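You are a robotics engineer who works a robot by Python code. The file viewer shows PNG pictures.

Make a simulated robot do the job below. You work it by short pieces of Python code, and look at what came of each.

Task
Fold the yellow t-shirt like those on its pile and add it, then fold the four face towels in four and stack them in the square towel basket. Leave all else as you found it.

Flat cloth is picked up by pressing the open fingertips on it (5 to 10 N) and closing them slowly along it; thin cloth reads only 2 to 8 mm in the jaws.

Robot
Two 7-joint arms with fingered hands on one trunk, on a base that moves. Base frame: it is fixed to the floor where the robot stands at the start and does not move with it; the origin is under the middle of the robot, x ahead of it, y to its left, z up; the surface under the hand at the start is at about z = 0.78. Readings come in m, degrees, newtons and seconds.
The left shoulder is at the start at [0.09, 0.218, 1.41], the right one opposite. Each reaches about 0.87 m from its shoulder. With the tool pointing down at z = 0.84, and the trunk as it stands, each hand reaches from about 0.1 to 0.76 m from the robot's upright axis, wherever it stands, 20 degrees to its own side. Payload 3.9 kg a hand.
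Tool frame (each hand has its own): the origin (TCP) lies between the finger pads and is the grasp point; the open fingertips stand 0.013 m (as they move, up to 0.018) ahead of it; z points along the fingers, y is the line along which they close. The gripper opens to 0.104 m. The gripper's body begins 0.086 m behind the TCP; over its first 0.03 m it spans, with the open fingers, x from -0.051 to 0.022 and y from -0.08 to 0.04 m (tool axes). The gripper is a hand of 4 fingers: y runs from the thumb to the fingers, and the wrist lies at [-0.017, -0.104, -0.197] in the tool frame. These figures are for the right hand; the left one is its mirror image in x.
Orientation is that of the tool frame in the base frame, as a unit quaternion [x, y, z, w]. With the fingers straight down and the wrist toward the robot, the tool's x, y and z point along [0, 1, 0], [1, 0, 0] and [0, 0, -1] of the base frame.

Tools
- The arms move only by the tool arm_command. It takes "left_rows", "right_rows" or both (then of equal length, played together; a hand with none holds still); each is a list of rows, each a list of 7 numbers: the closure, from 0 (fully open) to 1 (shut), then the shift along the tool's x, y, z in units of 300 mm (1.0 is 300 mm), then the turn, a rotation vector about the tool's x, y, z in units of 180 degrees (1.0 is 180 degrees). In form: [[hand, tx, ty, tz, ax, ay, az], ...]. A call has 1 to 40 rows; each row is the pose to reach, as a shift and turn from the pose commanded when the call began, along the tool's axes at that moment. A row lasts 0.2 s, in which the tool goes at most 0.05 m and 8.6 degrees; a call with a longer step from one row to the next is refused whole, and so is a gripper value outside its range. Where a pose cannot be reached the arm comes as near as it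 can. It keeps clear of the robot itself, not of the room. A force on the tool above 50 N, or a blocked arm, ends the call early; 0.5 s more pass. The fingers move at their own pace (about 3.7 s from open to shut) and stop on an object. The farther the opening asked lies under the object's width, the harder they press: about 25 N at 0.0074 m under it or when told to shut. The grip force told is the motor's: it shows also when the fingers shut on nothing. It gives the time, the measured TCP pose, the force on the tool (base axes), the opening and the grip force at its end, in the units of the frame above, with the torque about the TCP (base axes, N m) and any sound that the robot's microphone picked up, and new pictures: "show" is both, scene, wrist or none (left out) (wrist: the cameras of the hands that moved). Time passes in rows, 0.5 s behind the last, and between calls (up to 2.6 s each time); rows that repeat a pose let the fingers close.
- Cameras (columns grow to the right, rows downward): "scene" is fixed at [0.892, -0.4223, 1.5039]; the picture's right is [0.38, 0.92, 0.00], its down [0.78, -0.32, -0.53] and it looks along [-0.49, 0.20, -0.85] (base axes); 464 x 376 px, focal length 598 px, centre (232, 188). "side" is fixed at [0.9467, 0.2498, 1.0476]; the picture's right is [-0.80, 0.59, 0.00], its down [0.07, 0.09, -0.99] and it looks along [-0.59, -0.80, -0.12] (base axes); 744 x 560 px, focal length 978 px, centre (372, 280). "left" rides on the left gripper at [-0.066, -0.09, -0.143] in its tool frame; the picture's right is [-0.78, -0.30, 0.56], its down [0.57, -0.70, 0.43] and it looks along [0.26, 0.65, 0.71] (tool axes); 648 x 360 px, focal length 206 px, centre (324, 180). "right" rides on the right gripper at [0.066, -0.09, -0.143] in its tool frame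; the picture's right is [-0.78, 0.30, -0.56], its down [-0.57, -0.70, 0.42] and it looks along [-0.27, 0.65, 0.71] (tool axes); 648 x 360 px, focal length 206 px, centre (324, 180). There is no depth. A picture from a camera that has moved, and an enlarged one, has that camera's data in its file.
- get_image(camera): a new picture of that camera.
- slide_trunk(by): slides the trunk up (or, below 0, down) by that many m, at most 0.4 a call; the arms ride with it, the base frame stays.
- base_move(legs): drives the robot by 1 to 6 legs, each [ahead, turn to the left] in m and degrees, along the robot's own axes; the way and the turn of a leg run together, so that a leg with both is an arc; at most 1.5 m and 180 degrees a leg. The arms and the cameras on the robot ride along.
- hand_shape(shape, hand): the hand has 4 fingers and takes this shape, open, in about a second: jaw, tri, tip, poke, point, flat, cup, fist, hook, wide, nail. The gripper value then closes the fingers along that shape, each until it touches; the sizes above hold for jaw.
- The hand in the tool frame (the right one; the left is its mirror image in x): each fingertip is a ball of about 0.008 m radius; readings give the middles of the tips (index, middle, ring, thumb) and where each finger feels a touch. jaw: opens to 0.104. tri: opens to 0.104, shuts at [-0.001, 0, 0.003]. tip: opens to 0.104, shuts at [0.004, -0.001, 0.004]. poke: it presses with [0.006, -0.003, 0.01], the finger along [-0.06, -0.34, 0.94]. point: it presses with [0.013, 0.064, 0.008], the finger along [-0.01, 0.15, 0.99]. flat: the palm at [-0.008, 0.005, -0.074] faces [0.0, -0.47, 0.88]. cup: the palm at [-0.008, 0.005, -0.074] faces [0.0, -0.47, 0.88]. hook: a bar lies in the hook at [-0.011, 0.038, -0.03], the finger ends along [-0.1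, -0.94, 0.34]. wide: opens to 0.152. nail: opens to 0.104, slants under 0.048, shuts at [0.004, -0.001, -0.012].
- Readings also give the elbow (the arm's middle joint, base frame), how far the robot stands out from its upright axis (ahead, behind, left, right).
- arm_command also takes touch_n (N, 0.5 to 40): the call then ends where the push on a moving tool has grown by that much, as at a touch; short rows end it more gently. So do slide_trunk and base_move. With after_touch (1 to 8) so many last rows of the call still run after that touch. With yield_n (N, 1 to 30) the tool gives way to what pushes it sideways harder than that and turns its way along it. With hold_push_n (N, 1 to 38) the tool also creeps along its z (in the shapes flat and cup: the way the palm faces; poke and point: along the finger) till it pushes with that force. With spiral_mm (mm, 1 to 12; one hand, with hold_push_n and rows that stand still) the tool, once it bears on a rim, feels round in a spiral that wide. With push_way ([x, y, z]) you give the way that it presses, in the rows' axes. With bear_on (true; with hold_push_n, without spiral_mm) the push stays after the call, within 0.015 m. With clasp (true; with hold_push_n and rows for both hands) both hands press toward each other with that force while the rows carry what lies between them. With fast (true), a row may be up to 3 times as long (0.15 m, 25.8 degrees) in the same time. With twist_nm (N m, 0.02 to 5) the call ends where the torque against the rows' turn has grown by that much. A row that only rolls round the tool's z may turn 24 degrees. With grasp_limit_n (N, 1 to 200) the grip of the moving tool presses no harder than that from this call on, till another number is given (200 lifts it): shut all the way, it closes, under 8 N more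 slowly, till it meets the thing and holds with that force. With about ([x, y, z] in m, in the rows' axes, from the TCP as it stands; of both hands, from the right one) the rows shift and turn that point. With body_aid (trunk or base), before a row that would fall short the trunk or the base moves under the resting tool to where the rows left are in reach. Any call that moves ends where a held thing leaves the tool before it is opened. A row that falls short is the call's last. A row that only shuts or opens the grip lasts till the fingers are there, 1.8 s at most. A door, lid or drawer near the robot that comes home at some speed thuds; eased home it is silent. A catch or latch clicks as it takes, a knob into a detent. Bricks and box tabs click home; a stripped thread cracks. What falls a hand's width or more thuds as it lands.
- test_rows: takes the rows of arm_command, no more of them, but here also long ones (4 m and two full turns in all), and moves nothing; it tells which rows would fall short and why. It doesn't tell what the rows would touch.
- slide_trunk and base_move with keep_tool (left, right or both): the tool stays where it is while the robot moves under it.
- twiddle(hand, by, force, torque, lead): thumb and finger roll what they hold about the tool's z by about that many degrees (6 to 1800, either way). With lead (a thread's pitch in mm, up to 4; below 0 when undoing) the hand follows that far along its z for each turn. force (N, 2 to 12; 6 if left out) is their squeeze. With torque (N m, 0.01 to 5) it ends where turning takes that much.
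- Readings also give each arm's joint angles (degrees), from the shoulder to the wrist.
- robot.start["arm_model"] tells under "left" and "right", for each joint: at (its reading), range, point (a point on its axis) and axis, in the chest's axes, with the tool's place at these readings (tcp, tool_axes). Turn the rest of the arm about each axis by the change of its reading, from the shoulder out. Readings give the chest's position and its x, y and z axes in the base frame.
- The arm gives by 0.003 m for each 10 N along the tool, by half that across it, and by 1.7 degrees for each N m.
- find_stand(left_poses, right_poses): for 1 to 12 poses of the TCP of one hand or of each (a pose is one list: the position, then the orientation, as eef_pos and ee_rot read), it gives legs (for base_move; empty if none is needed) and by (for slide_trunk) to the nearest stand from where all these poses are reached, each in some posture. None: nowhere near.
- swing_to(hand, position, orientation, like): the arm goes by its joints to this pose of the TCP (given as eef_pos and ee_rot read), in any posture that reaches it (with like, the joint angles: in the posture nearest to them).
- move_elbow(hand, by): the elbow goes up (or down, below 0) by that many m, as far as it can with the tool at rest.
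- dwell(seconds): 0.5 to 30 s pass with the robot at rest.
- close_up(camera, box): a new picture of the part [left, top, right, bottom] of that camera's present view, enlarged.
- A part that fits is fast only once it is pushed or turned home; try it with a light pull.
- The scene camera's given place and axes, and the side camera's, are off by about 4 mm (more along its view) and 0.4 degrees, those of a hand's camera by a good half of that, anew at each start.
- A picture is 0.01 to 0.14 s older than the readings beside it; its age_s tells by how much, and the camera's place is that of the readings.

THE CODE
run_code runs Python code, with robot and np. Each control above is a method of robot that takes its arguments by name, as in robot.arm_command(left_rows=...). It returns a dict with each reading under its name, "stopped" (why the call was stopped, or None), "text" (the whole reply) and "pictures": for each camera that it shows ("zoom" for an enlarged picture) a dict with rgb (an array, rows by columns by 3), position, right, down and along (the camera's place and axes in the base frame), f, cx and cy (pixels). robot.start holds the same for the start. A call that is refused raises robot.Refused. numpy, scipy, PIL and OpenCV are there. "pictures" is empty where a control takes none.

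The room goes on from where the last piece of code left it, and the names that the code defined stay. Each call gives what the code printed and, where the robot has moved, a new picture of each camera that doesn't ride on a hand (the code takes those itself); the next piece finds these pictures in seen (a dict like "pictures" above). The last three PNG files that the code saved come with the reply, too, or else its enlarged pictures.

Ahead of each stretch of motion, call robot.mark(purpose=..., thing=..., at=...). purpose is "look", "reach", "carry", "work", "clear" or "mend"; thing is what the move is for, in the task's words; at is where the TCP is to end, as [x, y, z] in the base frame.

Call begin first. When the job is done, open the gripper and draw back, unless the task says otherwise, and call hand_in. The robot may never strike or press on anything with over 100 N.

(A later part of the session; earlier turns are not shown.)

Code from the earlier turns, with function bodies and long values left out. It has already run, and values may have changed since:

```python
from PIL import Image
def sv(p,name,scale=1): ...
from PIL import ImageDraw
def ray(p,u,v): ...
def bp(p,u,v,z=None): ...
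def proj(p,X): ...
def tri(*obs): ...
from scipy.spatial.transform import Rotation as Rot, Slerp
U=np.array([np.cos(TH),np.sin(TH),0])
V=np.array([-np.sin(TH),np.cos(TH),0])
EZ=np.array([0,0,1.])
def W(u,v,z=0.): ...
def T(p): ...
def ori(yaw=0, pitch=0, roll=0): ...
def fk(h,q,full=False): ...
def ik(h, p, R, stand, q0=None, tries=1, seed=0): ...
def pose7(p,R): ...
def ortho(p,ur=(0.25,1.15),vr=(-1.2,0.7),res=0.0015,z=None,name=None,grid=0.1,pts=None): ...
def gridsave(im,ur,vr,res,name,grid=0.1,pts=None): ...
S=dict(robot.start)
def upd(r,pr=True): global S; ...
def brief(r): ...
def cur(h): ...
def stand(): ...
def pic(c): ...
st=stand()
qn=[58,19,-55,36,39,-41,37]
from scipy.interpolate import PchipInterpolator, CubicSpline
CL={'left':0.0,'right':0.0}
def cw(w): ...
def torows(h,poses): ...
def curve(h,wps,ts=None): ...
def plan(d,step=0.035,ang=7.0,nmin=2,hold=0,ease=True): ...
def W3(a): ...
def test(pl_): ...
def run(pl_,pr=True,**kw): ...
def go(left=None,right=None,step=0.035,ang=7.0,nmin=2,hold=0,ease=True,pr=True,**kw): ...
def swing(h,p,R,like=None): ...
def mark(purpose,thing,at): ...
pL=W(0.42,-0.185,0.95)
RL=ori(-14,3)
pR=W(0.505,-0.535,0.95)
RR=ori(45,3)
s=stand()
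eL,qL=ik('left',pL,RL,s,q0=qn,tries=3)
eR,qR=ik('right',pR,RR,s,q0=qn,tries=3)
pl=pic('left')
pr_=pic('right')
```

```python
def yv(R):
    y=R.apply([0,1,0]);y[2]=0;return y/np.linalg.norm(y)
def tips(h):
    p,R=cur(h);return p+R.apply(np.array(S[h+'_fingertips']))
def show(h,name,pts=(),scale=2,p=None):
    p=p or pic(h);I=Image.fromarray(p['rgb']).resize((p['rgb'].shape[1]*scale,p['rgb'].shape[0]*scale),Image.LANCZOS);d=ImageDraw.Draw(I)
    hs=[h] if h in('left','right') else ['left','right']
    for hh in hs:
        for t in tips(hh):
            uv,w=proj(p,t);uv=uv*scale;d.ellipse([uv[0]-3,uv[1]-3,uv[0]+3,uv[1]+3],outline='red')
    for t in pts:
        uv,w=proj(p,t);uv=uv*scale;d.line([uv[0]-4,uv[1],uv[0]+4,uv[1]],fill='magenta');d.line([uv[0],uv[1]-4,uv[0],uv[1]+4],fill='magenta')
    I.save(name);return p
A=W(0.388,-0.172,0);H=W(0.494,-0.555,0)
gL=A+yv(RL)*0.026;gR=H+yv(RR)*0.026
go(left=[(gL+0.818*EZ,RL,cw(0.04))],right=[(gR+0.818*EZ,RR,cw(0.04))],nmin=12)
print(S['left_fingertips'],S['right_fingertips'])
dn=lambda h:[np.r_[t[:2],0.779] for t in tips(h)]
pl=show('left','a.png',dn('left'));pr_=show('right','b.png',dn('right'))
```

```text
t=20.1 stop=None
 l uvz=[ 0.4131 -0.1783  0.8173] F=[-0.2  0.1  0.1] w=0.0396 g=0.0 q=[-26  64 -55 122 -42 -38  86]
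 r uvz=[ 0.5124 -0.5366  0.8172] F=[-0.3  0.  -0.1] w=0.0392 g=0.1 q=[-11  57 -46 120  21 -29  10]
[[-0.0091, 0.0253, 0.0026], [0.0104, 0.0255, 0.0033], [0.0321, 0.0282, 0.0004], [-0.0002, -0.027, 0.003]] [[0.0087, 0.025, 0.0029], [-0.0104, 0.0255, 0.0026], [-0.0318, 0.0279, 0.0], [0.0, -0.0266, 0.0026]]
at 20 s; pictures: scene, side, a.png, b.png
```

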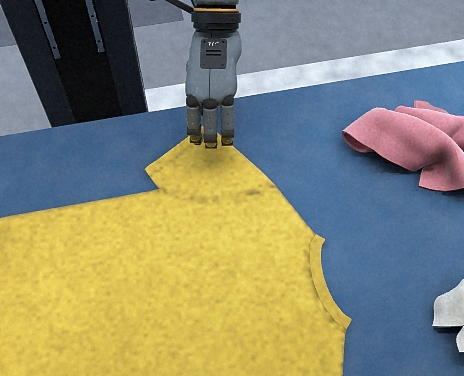

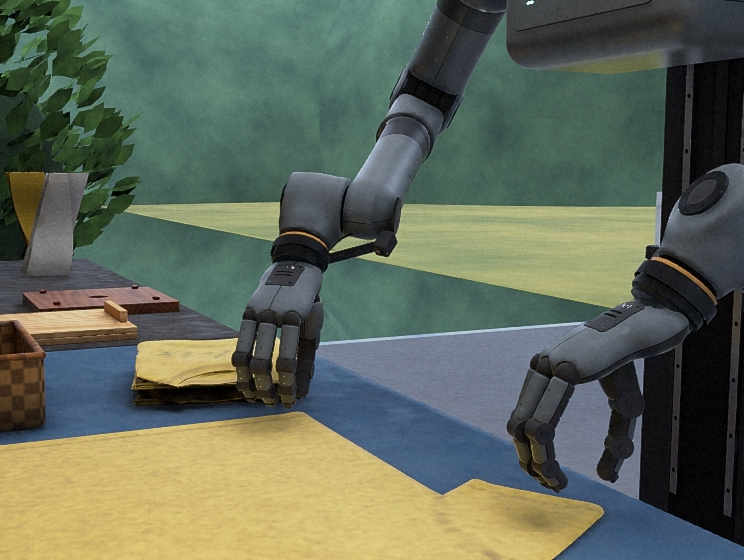

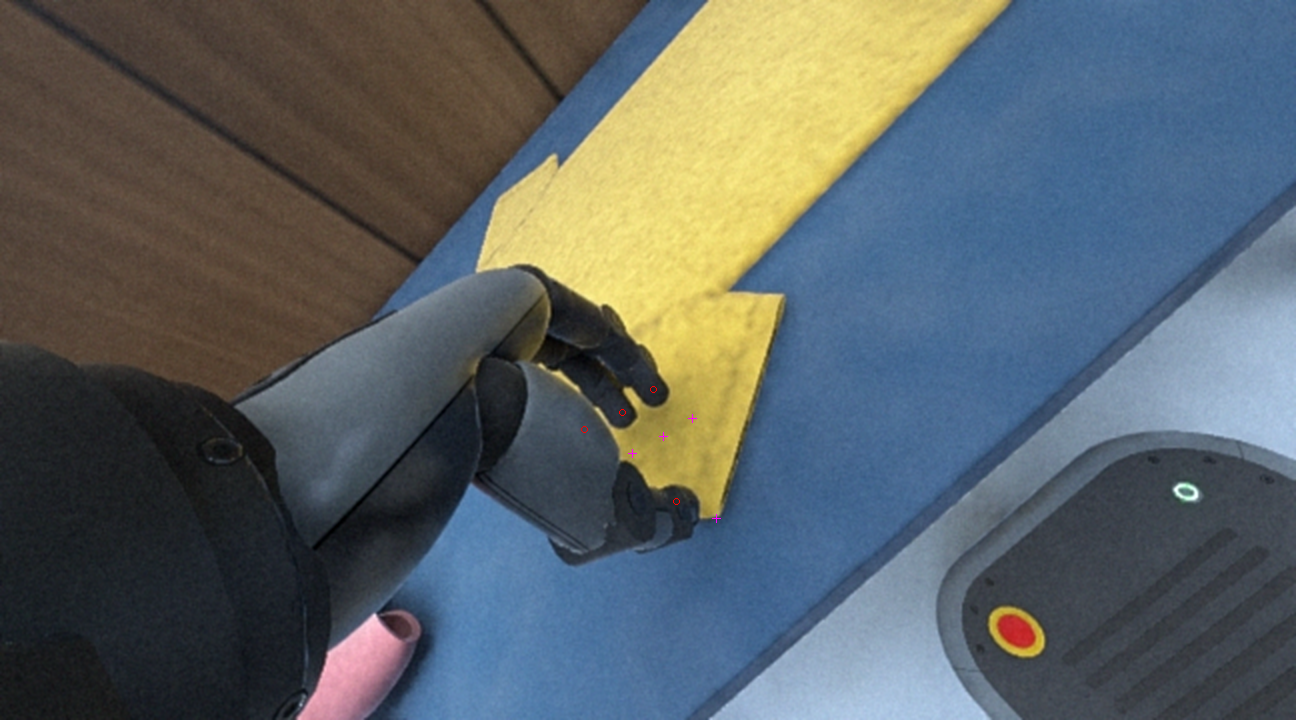

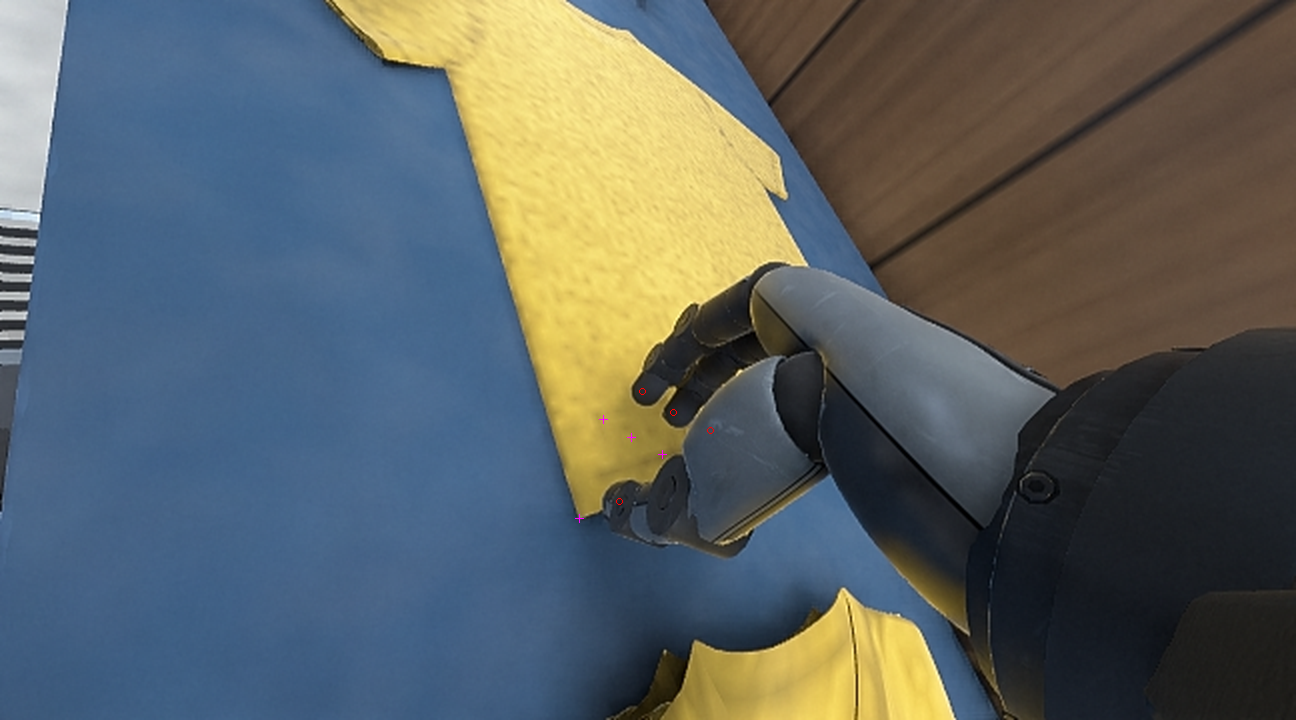

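```python
RL=ori(-14,1.5);RR=ori(45,1.5)
gL=A+yv(RL)*0.030;gR=H+yv(RR)*0.030
r=go(left=[(gL+0.794*EZ,RL,None)],right=[(gR+0.794*EZ,RR,None)],step=0.01,touch_n=3)
def still(hs,n): return {h:[(cur(h)[0],cur(h)[1],CL[h])]*n for h in hs}
r=run(still(['left','right'],5),hold_push_n=6);print(r['text'])
```

```text
t=21.9 stop=stopped in row 4 (right hand): the force on the tool changed by as much as was asked; the commanded pose now lies on the row's line, as far along as the tool got
 l uvz=[ 0.4164 -0.1792  0.7965] F=[-0.2  0.4  0. ] w=0.0403 g=0.1 q=[-24  61 -55 118 -41 -36  85]
 r uvz=[ 0.5159 -0.5328  0.7973] F=[-0.2 -0.2  0.9] w=0.0403 g=0.1 q=[ -8  55 -48 116  22 -29   9]
  off right [0.0006 0.001  0.0033] 0.5
t=23.2 stop=None
 l uvz=[ 0.4163 -0.1793  0.7917] F=[-0.1  0.9  7.4] w=0.0407 g=0.1 q=[-24  60 -56 117 -40 -36  85]
 r uvz=[ 0.5151 -0.5332  0.7968] F=[-0.1 -0.5  4.8] w=0.0403 g=0.1 q=[ -8  55 -48 115  22 -29   9]
  off left [-0.0002 -0.0001 -0.0048] 0.2
t: 23.2
left_eef_pos: [0.3788, -0.2489, 0.7917]
left_ee_rot: [0.839, 0.545, 0.004, 0.013]
left_force: [-0.1, 0.9, 7.4]
left_mean force: [-0.21, 0.59, 3.9]
left_torque: [0.02, 0.17, -0.02]
left_width: 0.0407
left_grasp_force: 0.1
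left_shape: jaw
left_fingertips: [[-0.0093, 0.0281, 0.0046], [0.0106, 0.0287, 0.0041], [0.0321, 0.0282, 0.0004], [0.0001, -0.0292, 0.003]]
left_touch: [-, -, -, [-0.0032, -0.0329, 0.0129]]
left_joint angles: [-24.0, 60.2, -55.5, 116.8, -40.5, -36.1, 85.2]
left_elbow: [0.1551, 0.068, 1.1739]
right_eef_pos: [0.4147, -0.6145, 0.7968]
right_ee_rot: [0.459, 0.889, 0.013, 0.008]
right_force: [-0.1, -0.5, 4.8]
right_mean force: [-0.25, -0.25, 4.98]
right_torque: [-0.1, 0.1, 0.01]
right_width: 0.0403
right_grasp_force: 0.1
right_shape: jaw
right_fingertips: [[0.0081, 0.028, 0.0044], [-0.0111, 0.028, 0.0038], [-0.0318, 0.0279, 0.0], [-0.0005, -0.0285, 0.0026]]
right_joint angles: [-8.4, 54.6, -48.5, 115.4, 21.5, -28.9, 9.3]
right_elbow: [0.052, -0.832, 1.1389]
left joints allow a turn about the tool's z of: [330.0, -120.0]
right joints allow a turn about the tool's z of: [70.0, -270.0]
trunk travel left (down, up): [-0.778, 0.162]
robot x, y, heading: [0.0838, -0.3823, -10.8]
stands out: [0.44, 0.24, 0.54, 0.52]
chest position: [0.0843, -0.3847, 1.3252]
chest axes: [[0.9824, -0.187, 0.0008], [0.187, 0.9824, 0.0001], [-0.0008, 0.0001, 1.0]]
at 23 s; pictures: scene, side
```

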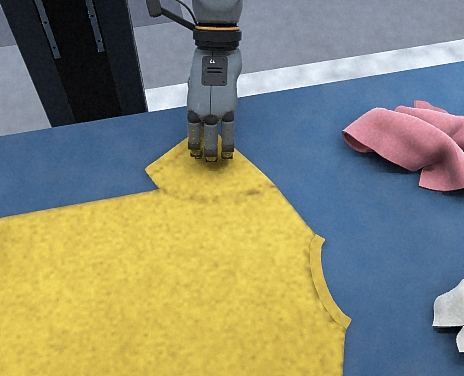

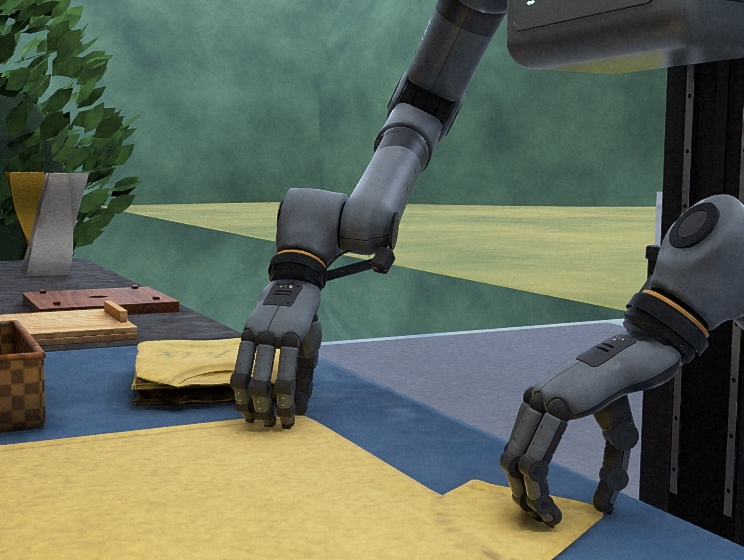

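```python
def closing(h,anchor,n=10,hold=4,w0=None):
    # anchor +1: fingers stay, -1: thumb stays, 0: both move
    p,R=cur(h);c0=CL[h];w=(1-c0)*0.104 if w0 is None else w0;y=yv(R);out=[]
    for i in range(1,n+1): out.append((p+anchor*y*(w/2-0.002)*i/n,R,c0+(1-c0)*i/n))
    return out+[out[-1]]*hold
r=run({'left':closing('left',1),'right':closing('right',1)},hold_push_n=6)
for k in ['left_fingertips','left_touch','right_fingertips','right_touch']: print(k,r.get(k))
def zoom(c,box,name,scale=2):
    p=robot.close_up(camera=c,box=[int(b) for b in box])['pictures']['zoom'];sv(p,name,scale);return p
zoom('left',[260,160,420,290],'a.png');zoom('right',[230,160,390,290],'b.png');zoom('side',[450,400,660,558],'c.png',1);
```

```text
t=26.5 stop=None
 l uvz=[ 0.4345 -0.1843  0.7906] F=[-1.4  0.3  6.6] w=0.0043 g=25.3 q=[-21  59 -56 116 -38 -36  83]
 r uvz=[ 0.5271 -0.5209  0.795 ] F=[-1.5 -0.7  5.8] w=0.0058 g=24.7 q=[ -6  52 -49 114  22 -30   9]
left_fingertips [[-0.0089, 0.0083, 0.0032], [0.0107, 0.008, 0.0024], [0.0294, 0.0045, 0.0001], [0.001, -0.0036, -0.0001]]
left_touch None
right_fingertips [[0.0077, 0.0095, 0.0029], [-0.0113, 0.01, 0.0037], [-0.0295, 0.0046, 0.0005], [-0.0004, -0.0048, -0.0004]]
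right_touch None
at 27 s; pictures: scene, side, a.png, b.png, c.png
```

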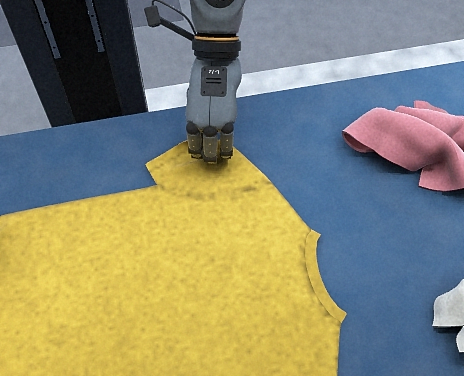

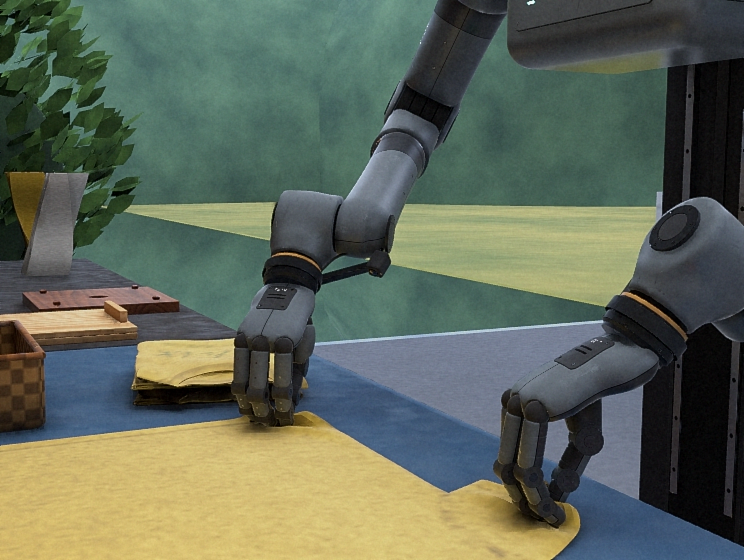

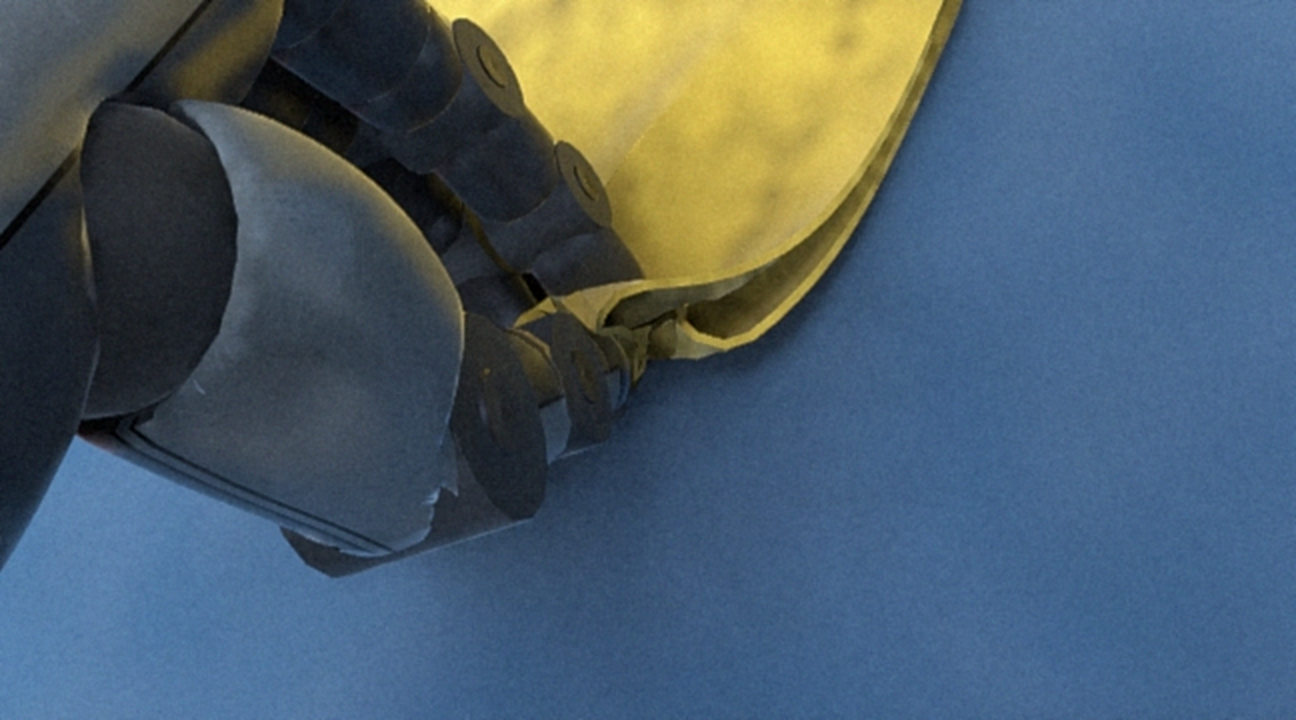

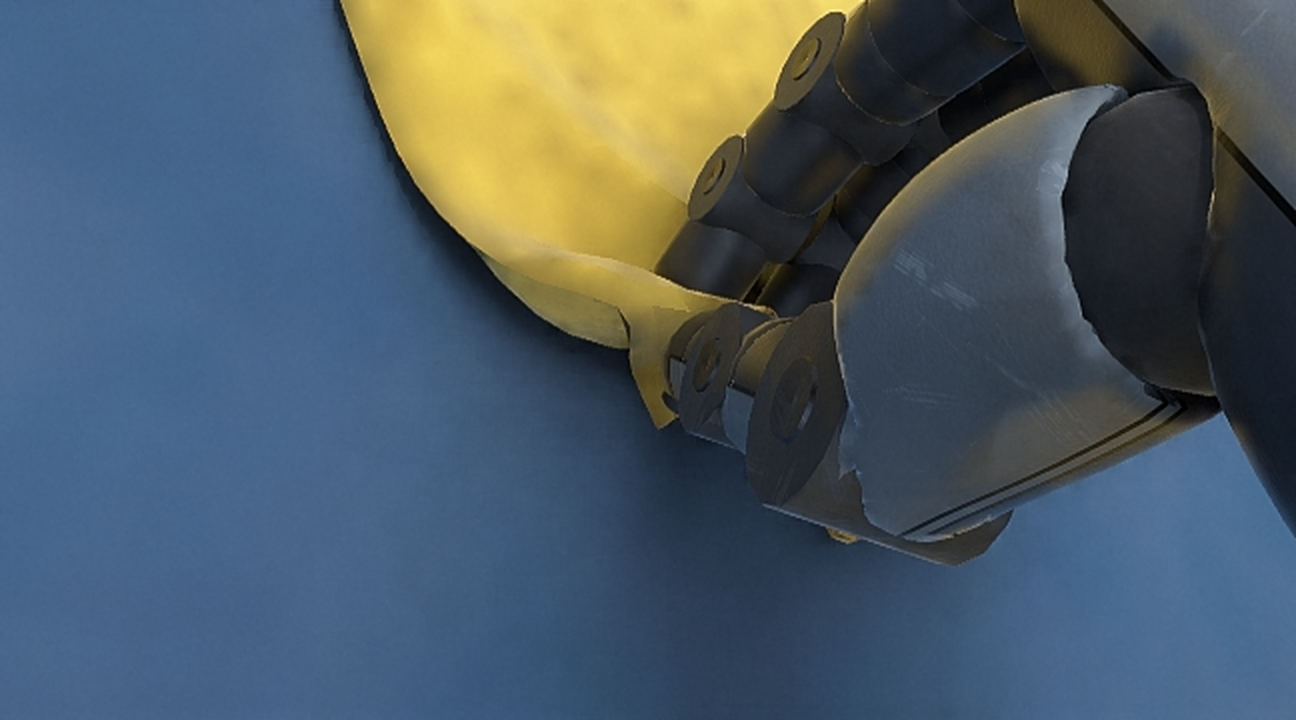

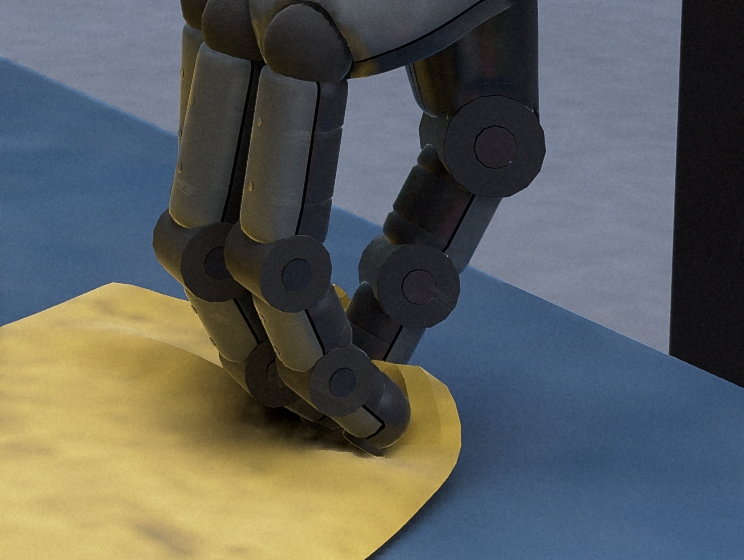

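```python
def arc(h,pend,Rend,apex,n=6,back=0.0,Rstart=None):
    p0,R0_=cur(h);sl=Slerp([0,1],Rot.concatenate([R0_,Rend]));out=[]
    for i in range(1,n+1):
        a=np.pi*i/n;s=(1-np.cos(a))/2;s=0.8*s+0.2*i/n
        p=p0+(pend-p0)*s+EZ*apex*np.sin(a)
        out.append((p,sl(i/n),None))
    return out
eL_=W(0.712,-0.186,0.805);eR_=W(0.630,-0.523,0.808)
pl_=plan({'left':arc('left',eL_,ori(12,-30),0.115),'right':arc('right',eR_,ori(-30,-30),0.045)},step=0.025,ang=5)
print(len(pl_['left']),test(pl_))
mark('work','yellow t-shirt',eL_);run(pl_)
pl=pic('left');pr_=pic('right');sv(pl,'a.png',2);sv(pr_,'b.png',2)
```

```text
18 every row is in reach
left fingertips at the last pose, as now bent (base frame): [[0.676, -0.313, 0.795], [0.674, -0.294, 0.796], [0.672, -0.275, 0.8], [0.665, -0.304, 0.804]]
right fingertips at the last pose, as now bent (base frame): [[0.54, -0.622, 0.798], [0.529, -0.638, 0.797], [0.514, -0.65, 0.802], [0.527, -0.622, 0.807]]
t=30.6 stop=None
 l uvz=[ 0.7121 -0.1847  0.8023] F=[-0.3 -0.2  0.1] w=0.0040 g=24.9 q=[ 35  34 -54  73  44 -70  54]
 r uvz=[ 0.6305 -0.5229  0.8049] F=[-0.3  0.4 -0.1] w=0.0050 g=25.4 q=[ 12  20 -34  89  17 -85  64]
  off left [ 0.0001  0.0013 -0.0027] 0.3
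  off right [ 0.0005  0.0001 -0.0031] 0.3
at 31 s; pictures: scene, side, a.png, b.png
```

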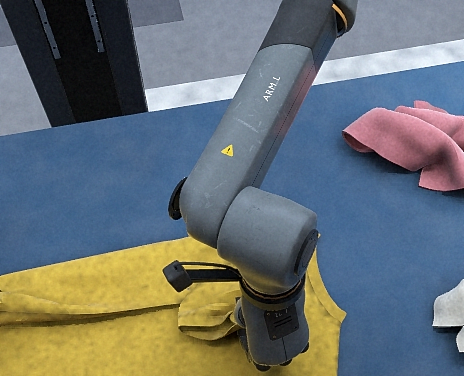

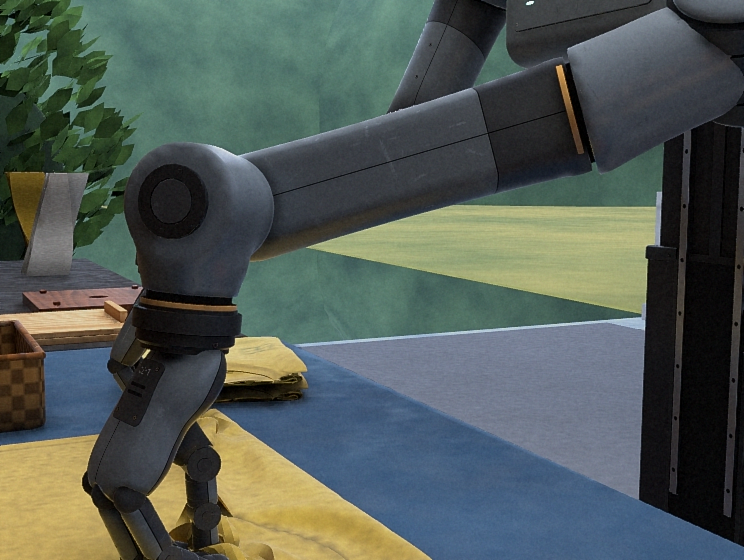

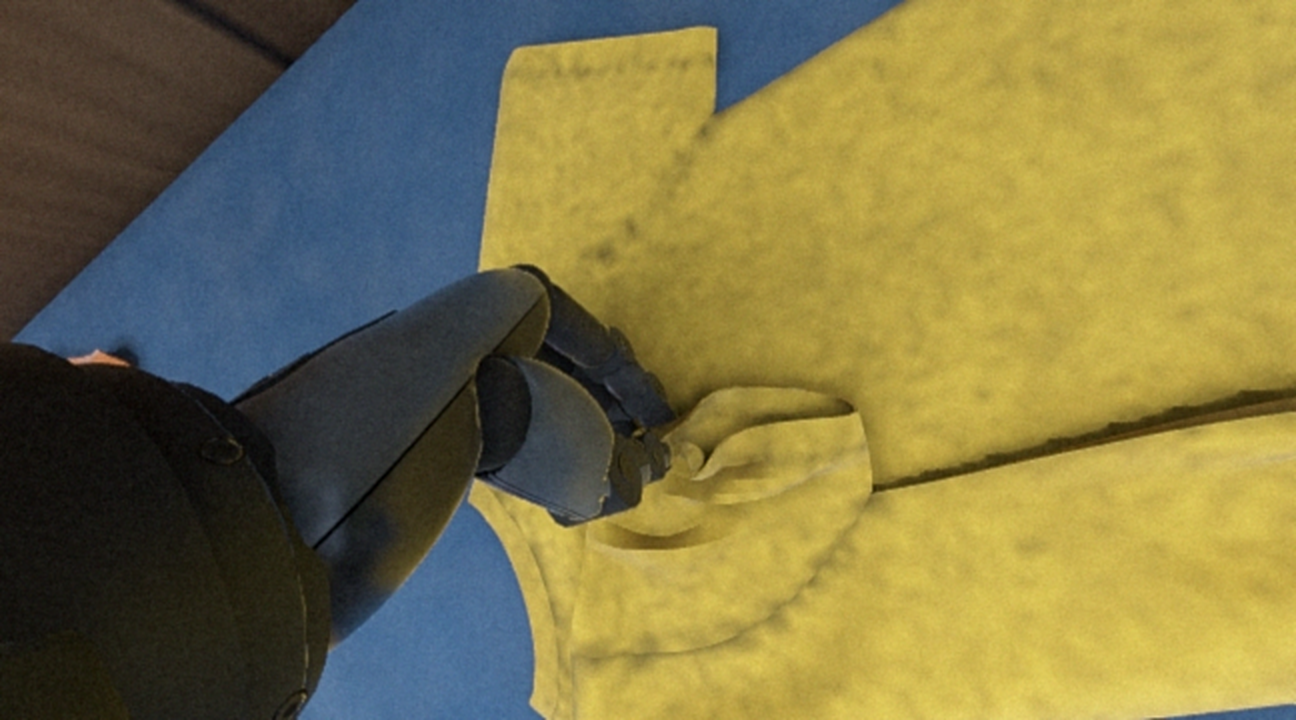

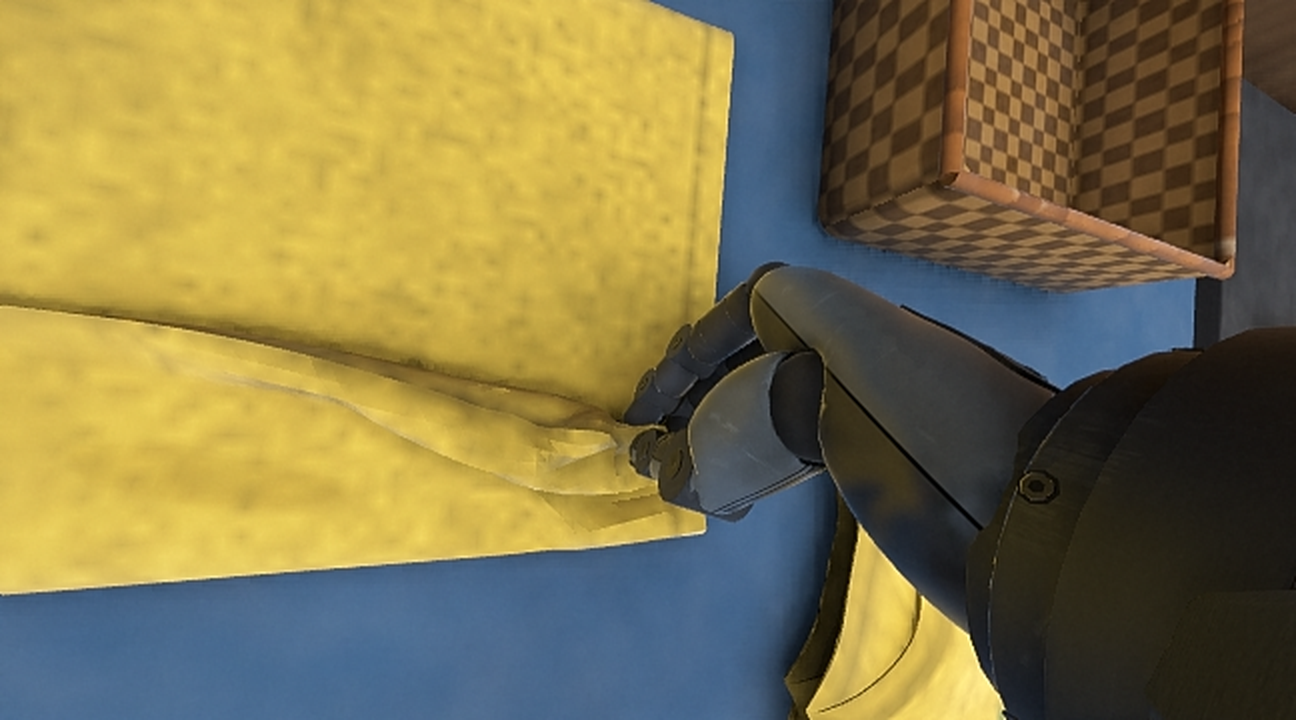

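```python
kw=dict(ur=(0.45,1.0),vr=(-0.65,0.02),res=0.0006,grid=0.05,z=0.783)
ortho(pl,name='a.png',**kw);ortho(pr_,name='b.png',**kw);ortho(seen['scene'],name='c.png',**kw);
```

```text
at 31 s; pictures: a.png, b.png, c.png
```

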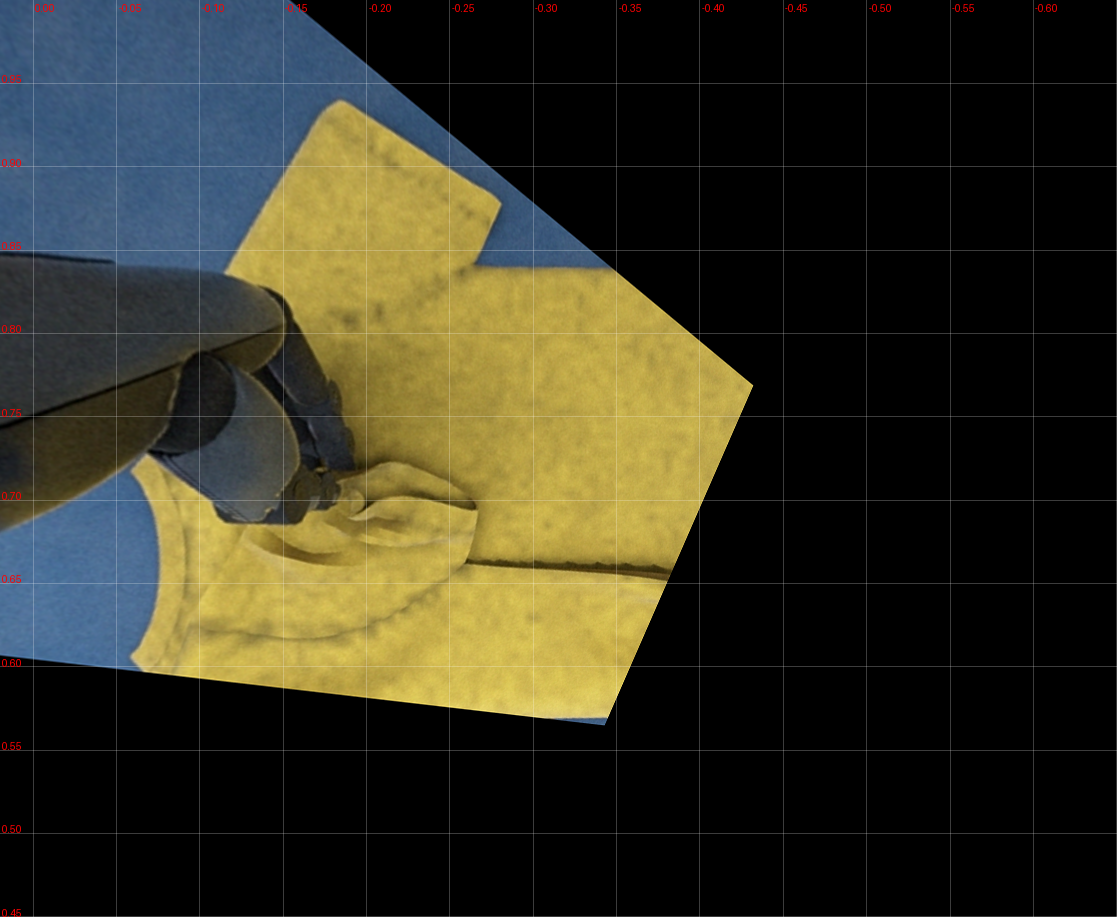

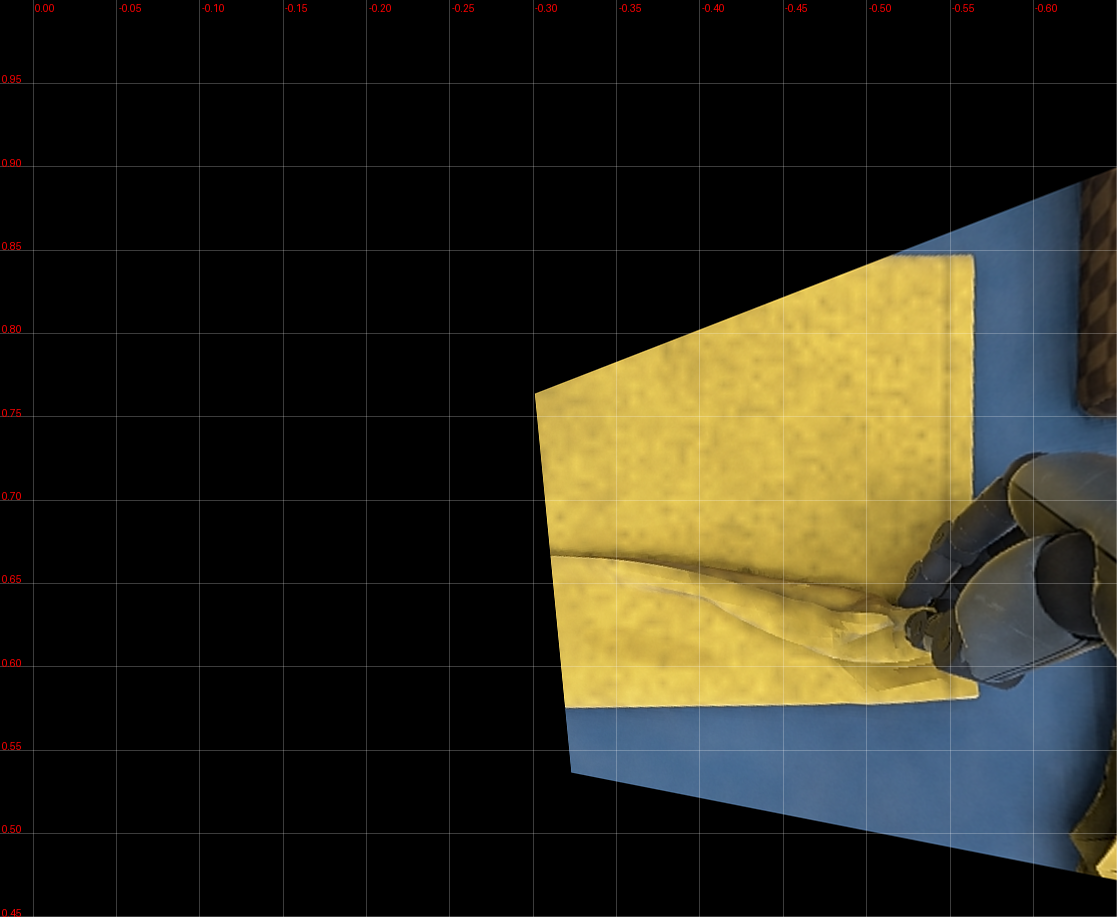

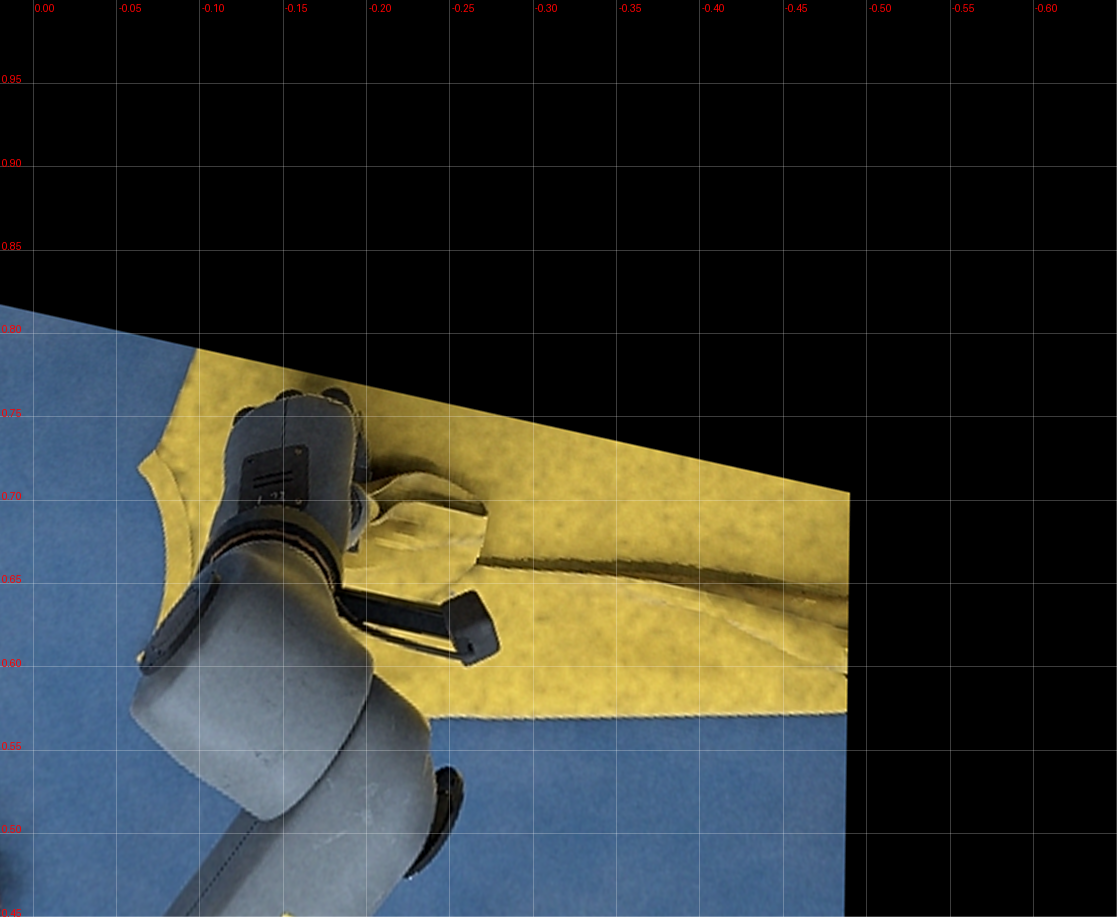

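```python
def release_wps(h,yaw,sgn=1,z=None,w=0.04,brush=0.05,up=0.06):
    p,R=cur(h);R1=ori(yaw,-8*sgn);y=yv(R1)*sgn;z=p[2]+0.003 if z is None else z
    p1=p+y*0.018;p1[2]=z
    return [(p1,R1,cw(w)),(p1+y*brush,R1,None),(p1+y*(brush+0.025)+EZ*up,ori(yaw,0),None)]
mark('clear','yellow t-shirt',W(0.80,-0.18,0.88))
wl=release_wps('left',8,z=0.806);wr=release_wps('right',-25,z=0.809)
p1=plan({'left':wl[:1],'right':wr[:1]},nmin=8,ease=False);run(p1,pr=False)
go(left=wl[1:],right=wr[1:],step=0.02)
pl=pic('left');pr_=pic('right');sv(pl,'a.png',2);sv(pr_,'b.png',2)
```

```text
t=34.5 stop=None
 l uvz=[ 0.8038 -0.1717  0.8658] F=[-0.2  0.1  0. ] w=0.0389 g=0.0 q=[ 33  39 -56  80  16 -54  67]
 r uvz=[ 0.7151 -0.5627  0.8697] F=[-0.1  0.1 -0.2] w=0.0360 g=0.1 q=[ 13  26 -38  94  -6 -73  70]
at 34 s; pictures: scene, side, a.png, b.png
```

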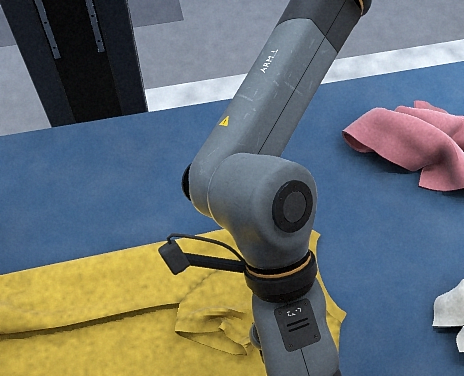

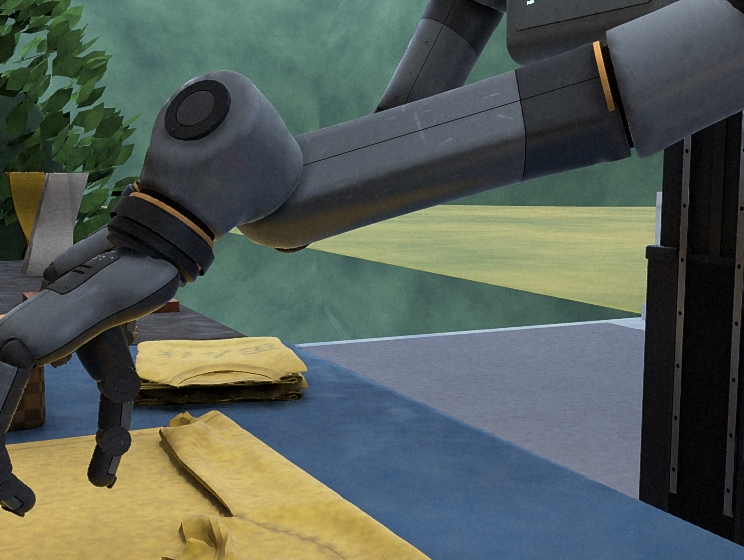

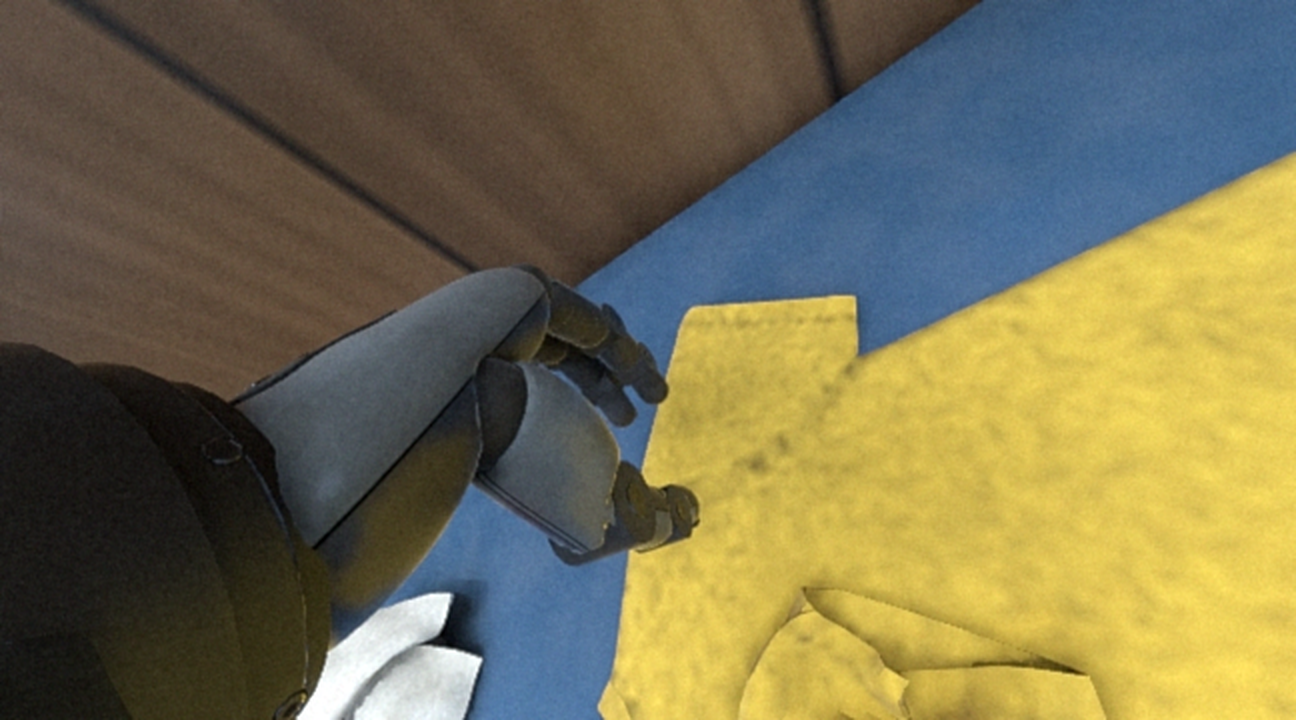

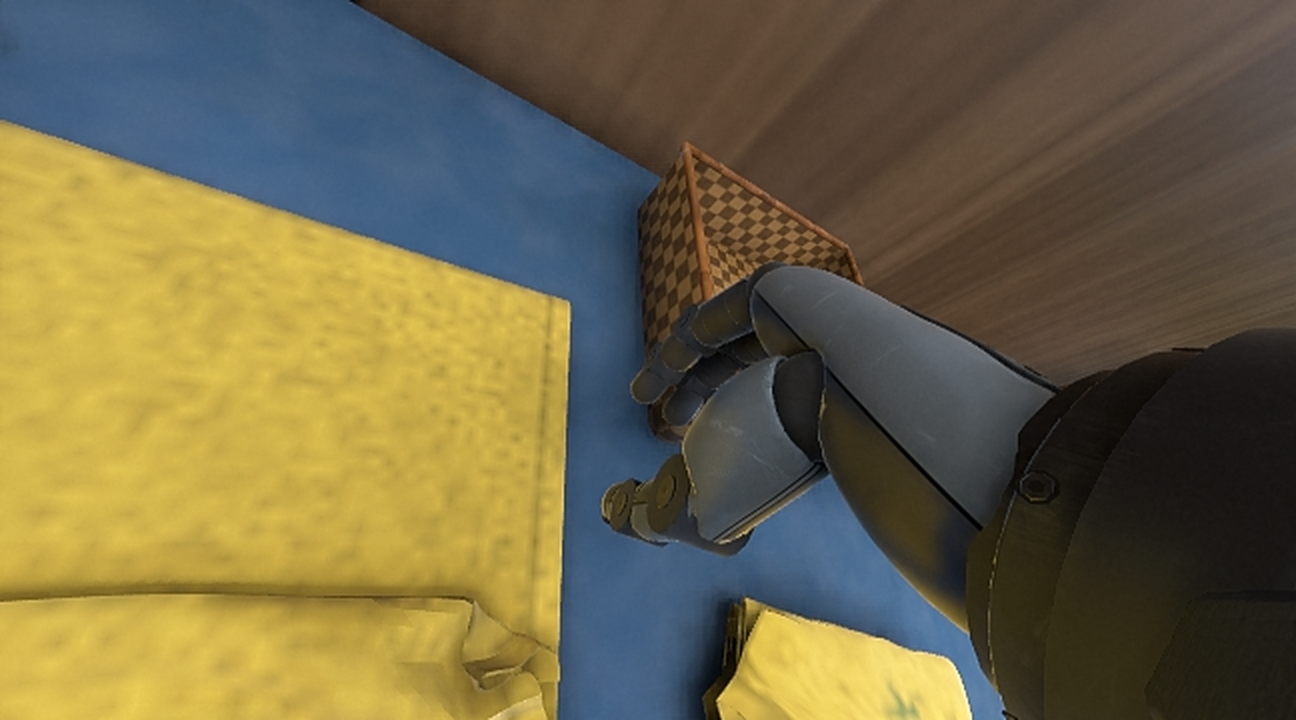

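```python
zoom('side',[120,390,300,558],'a.png',1.5);zoom('right',[160,260,320,360],'b.png',1.5);zoom('scene',[150,260,290,375],'c.png',2);
```

```text
at 34 s; pictures: a.png, b.png, c.png
```

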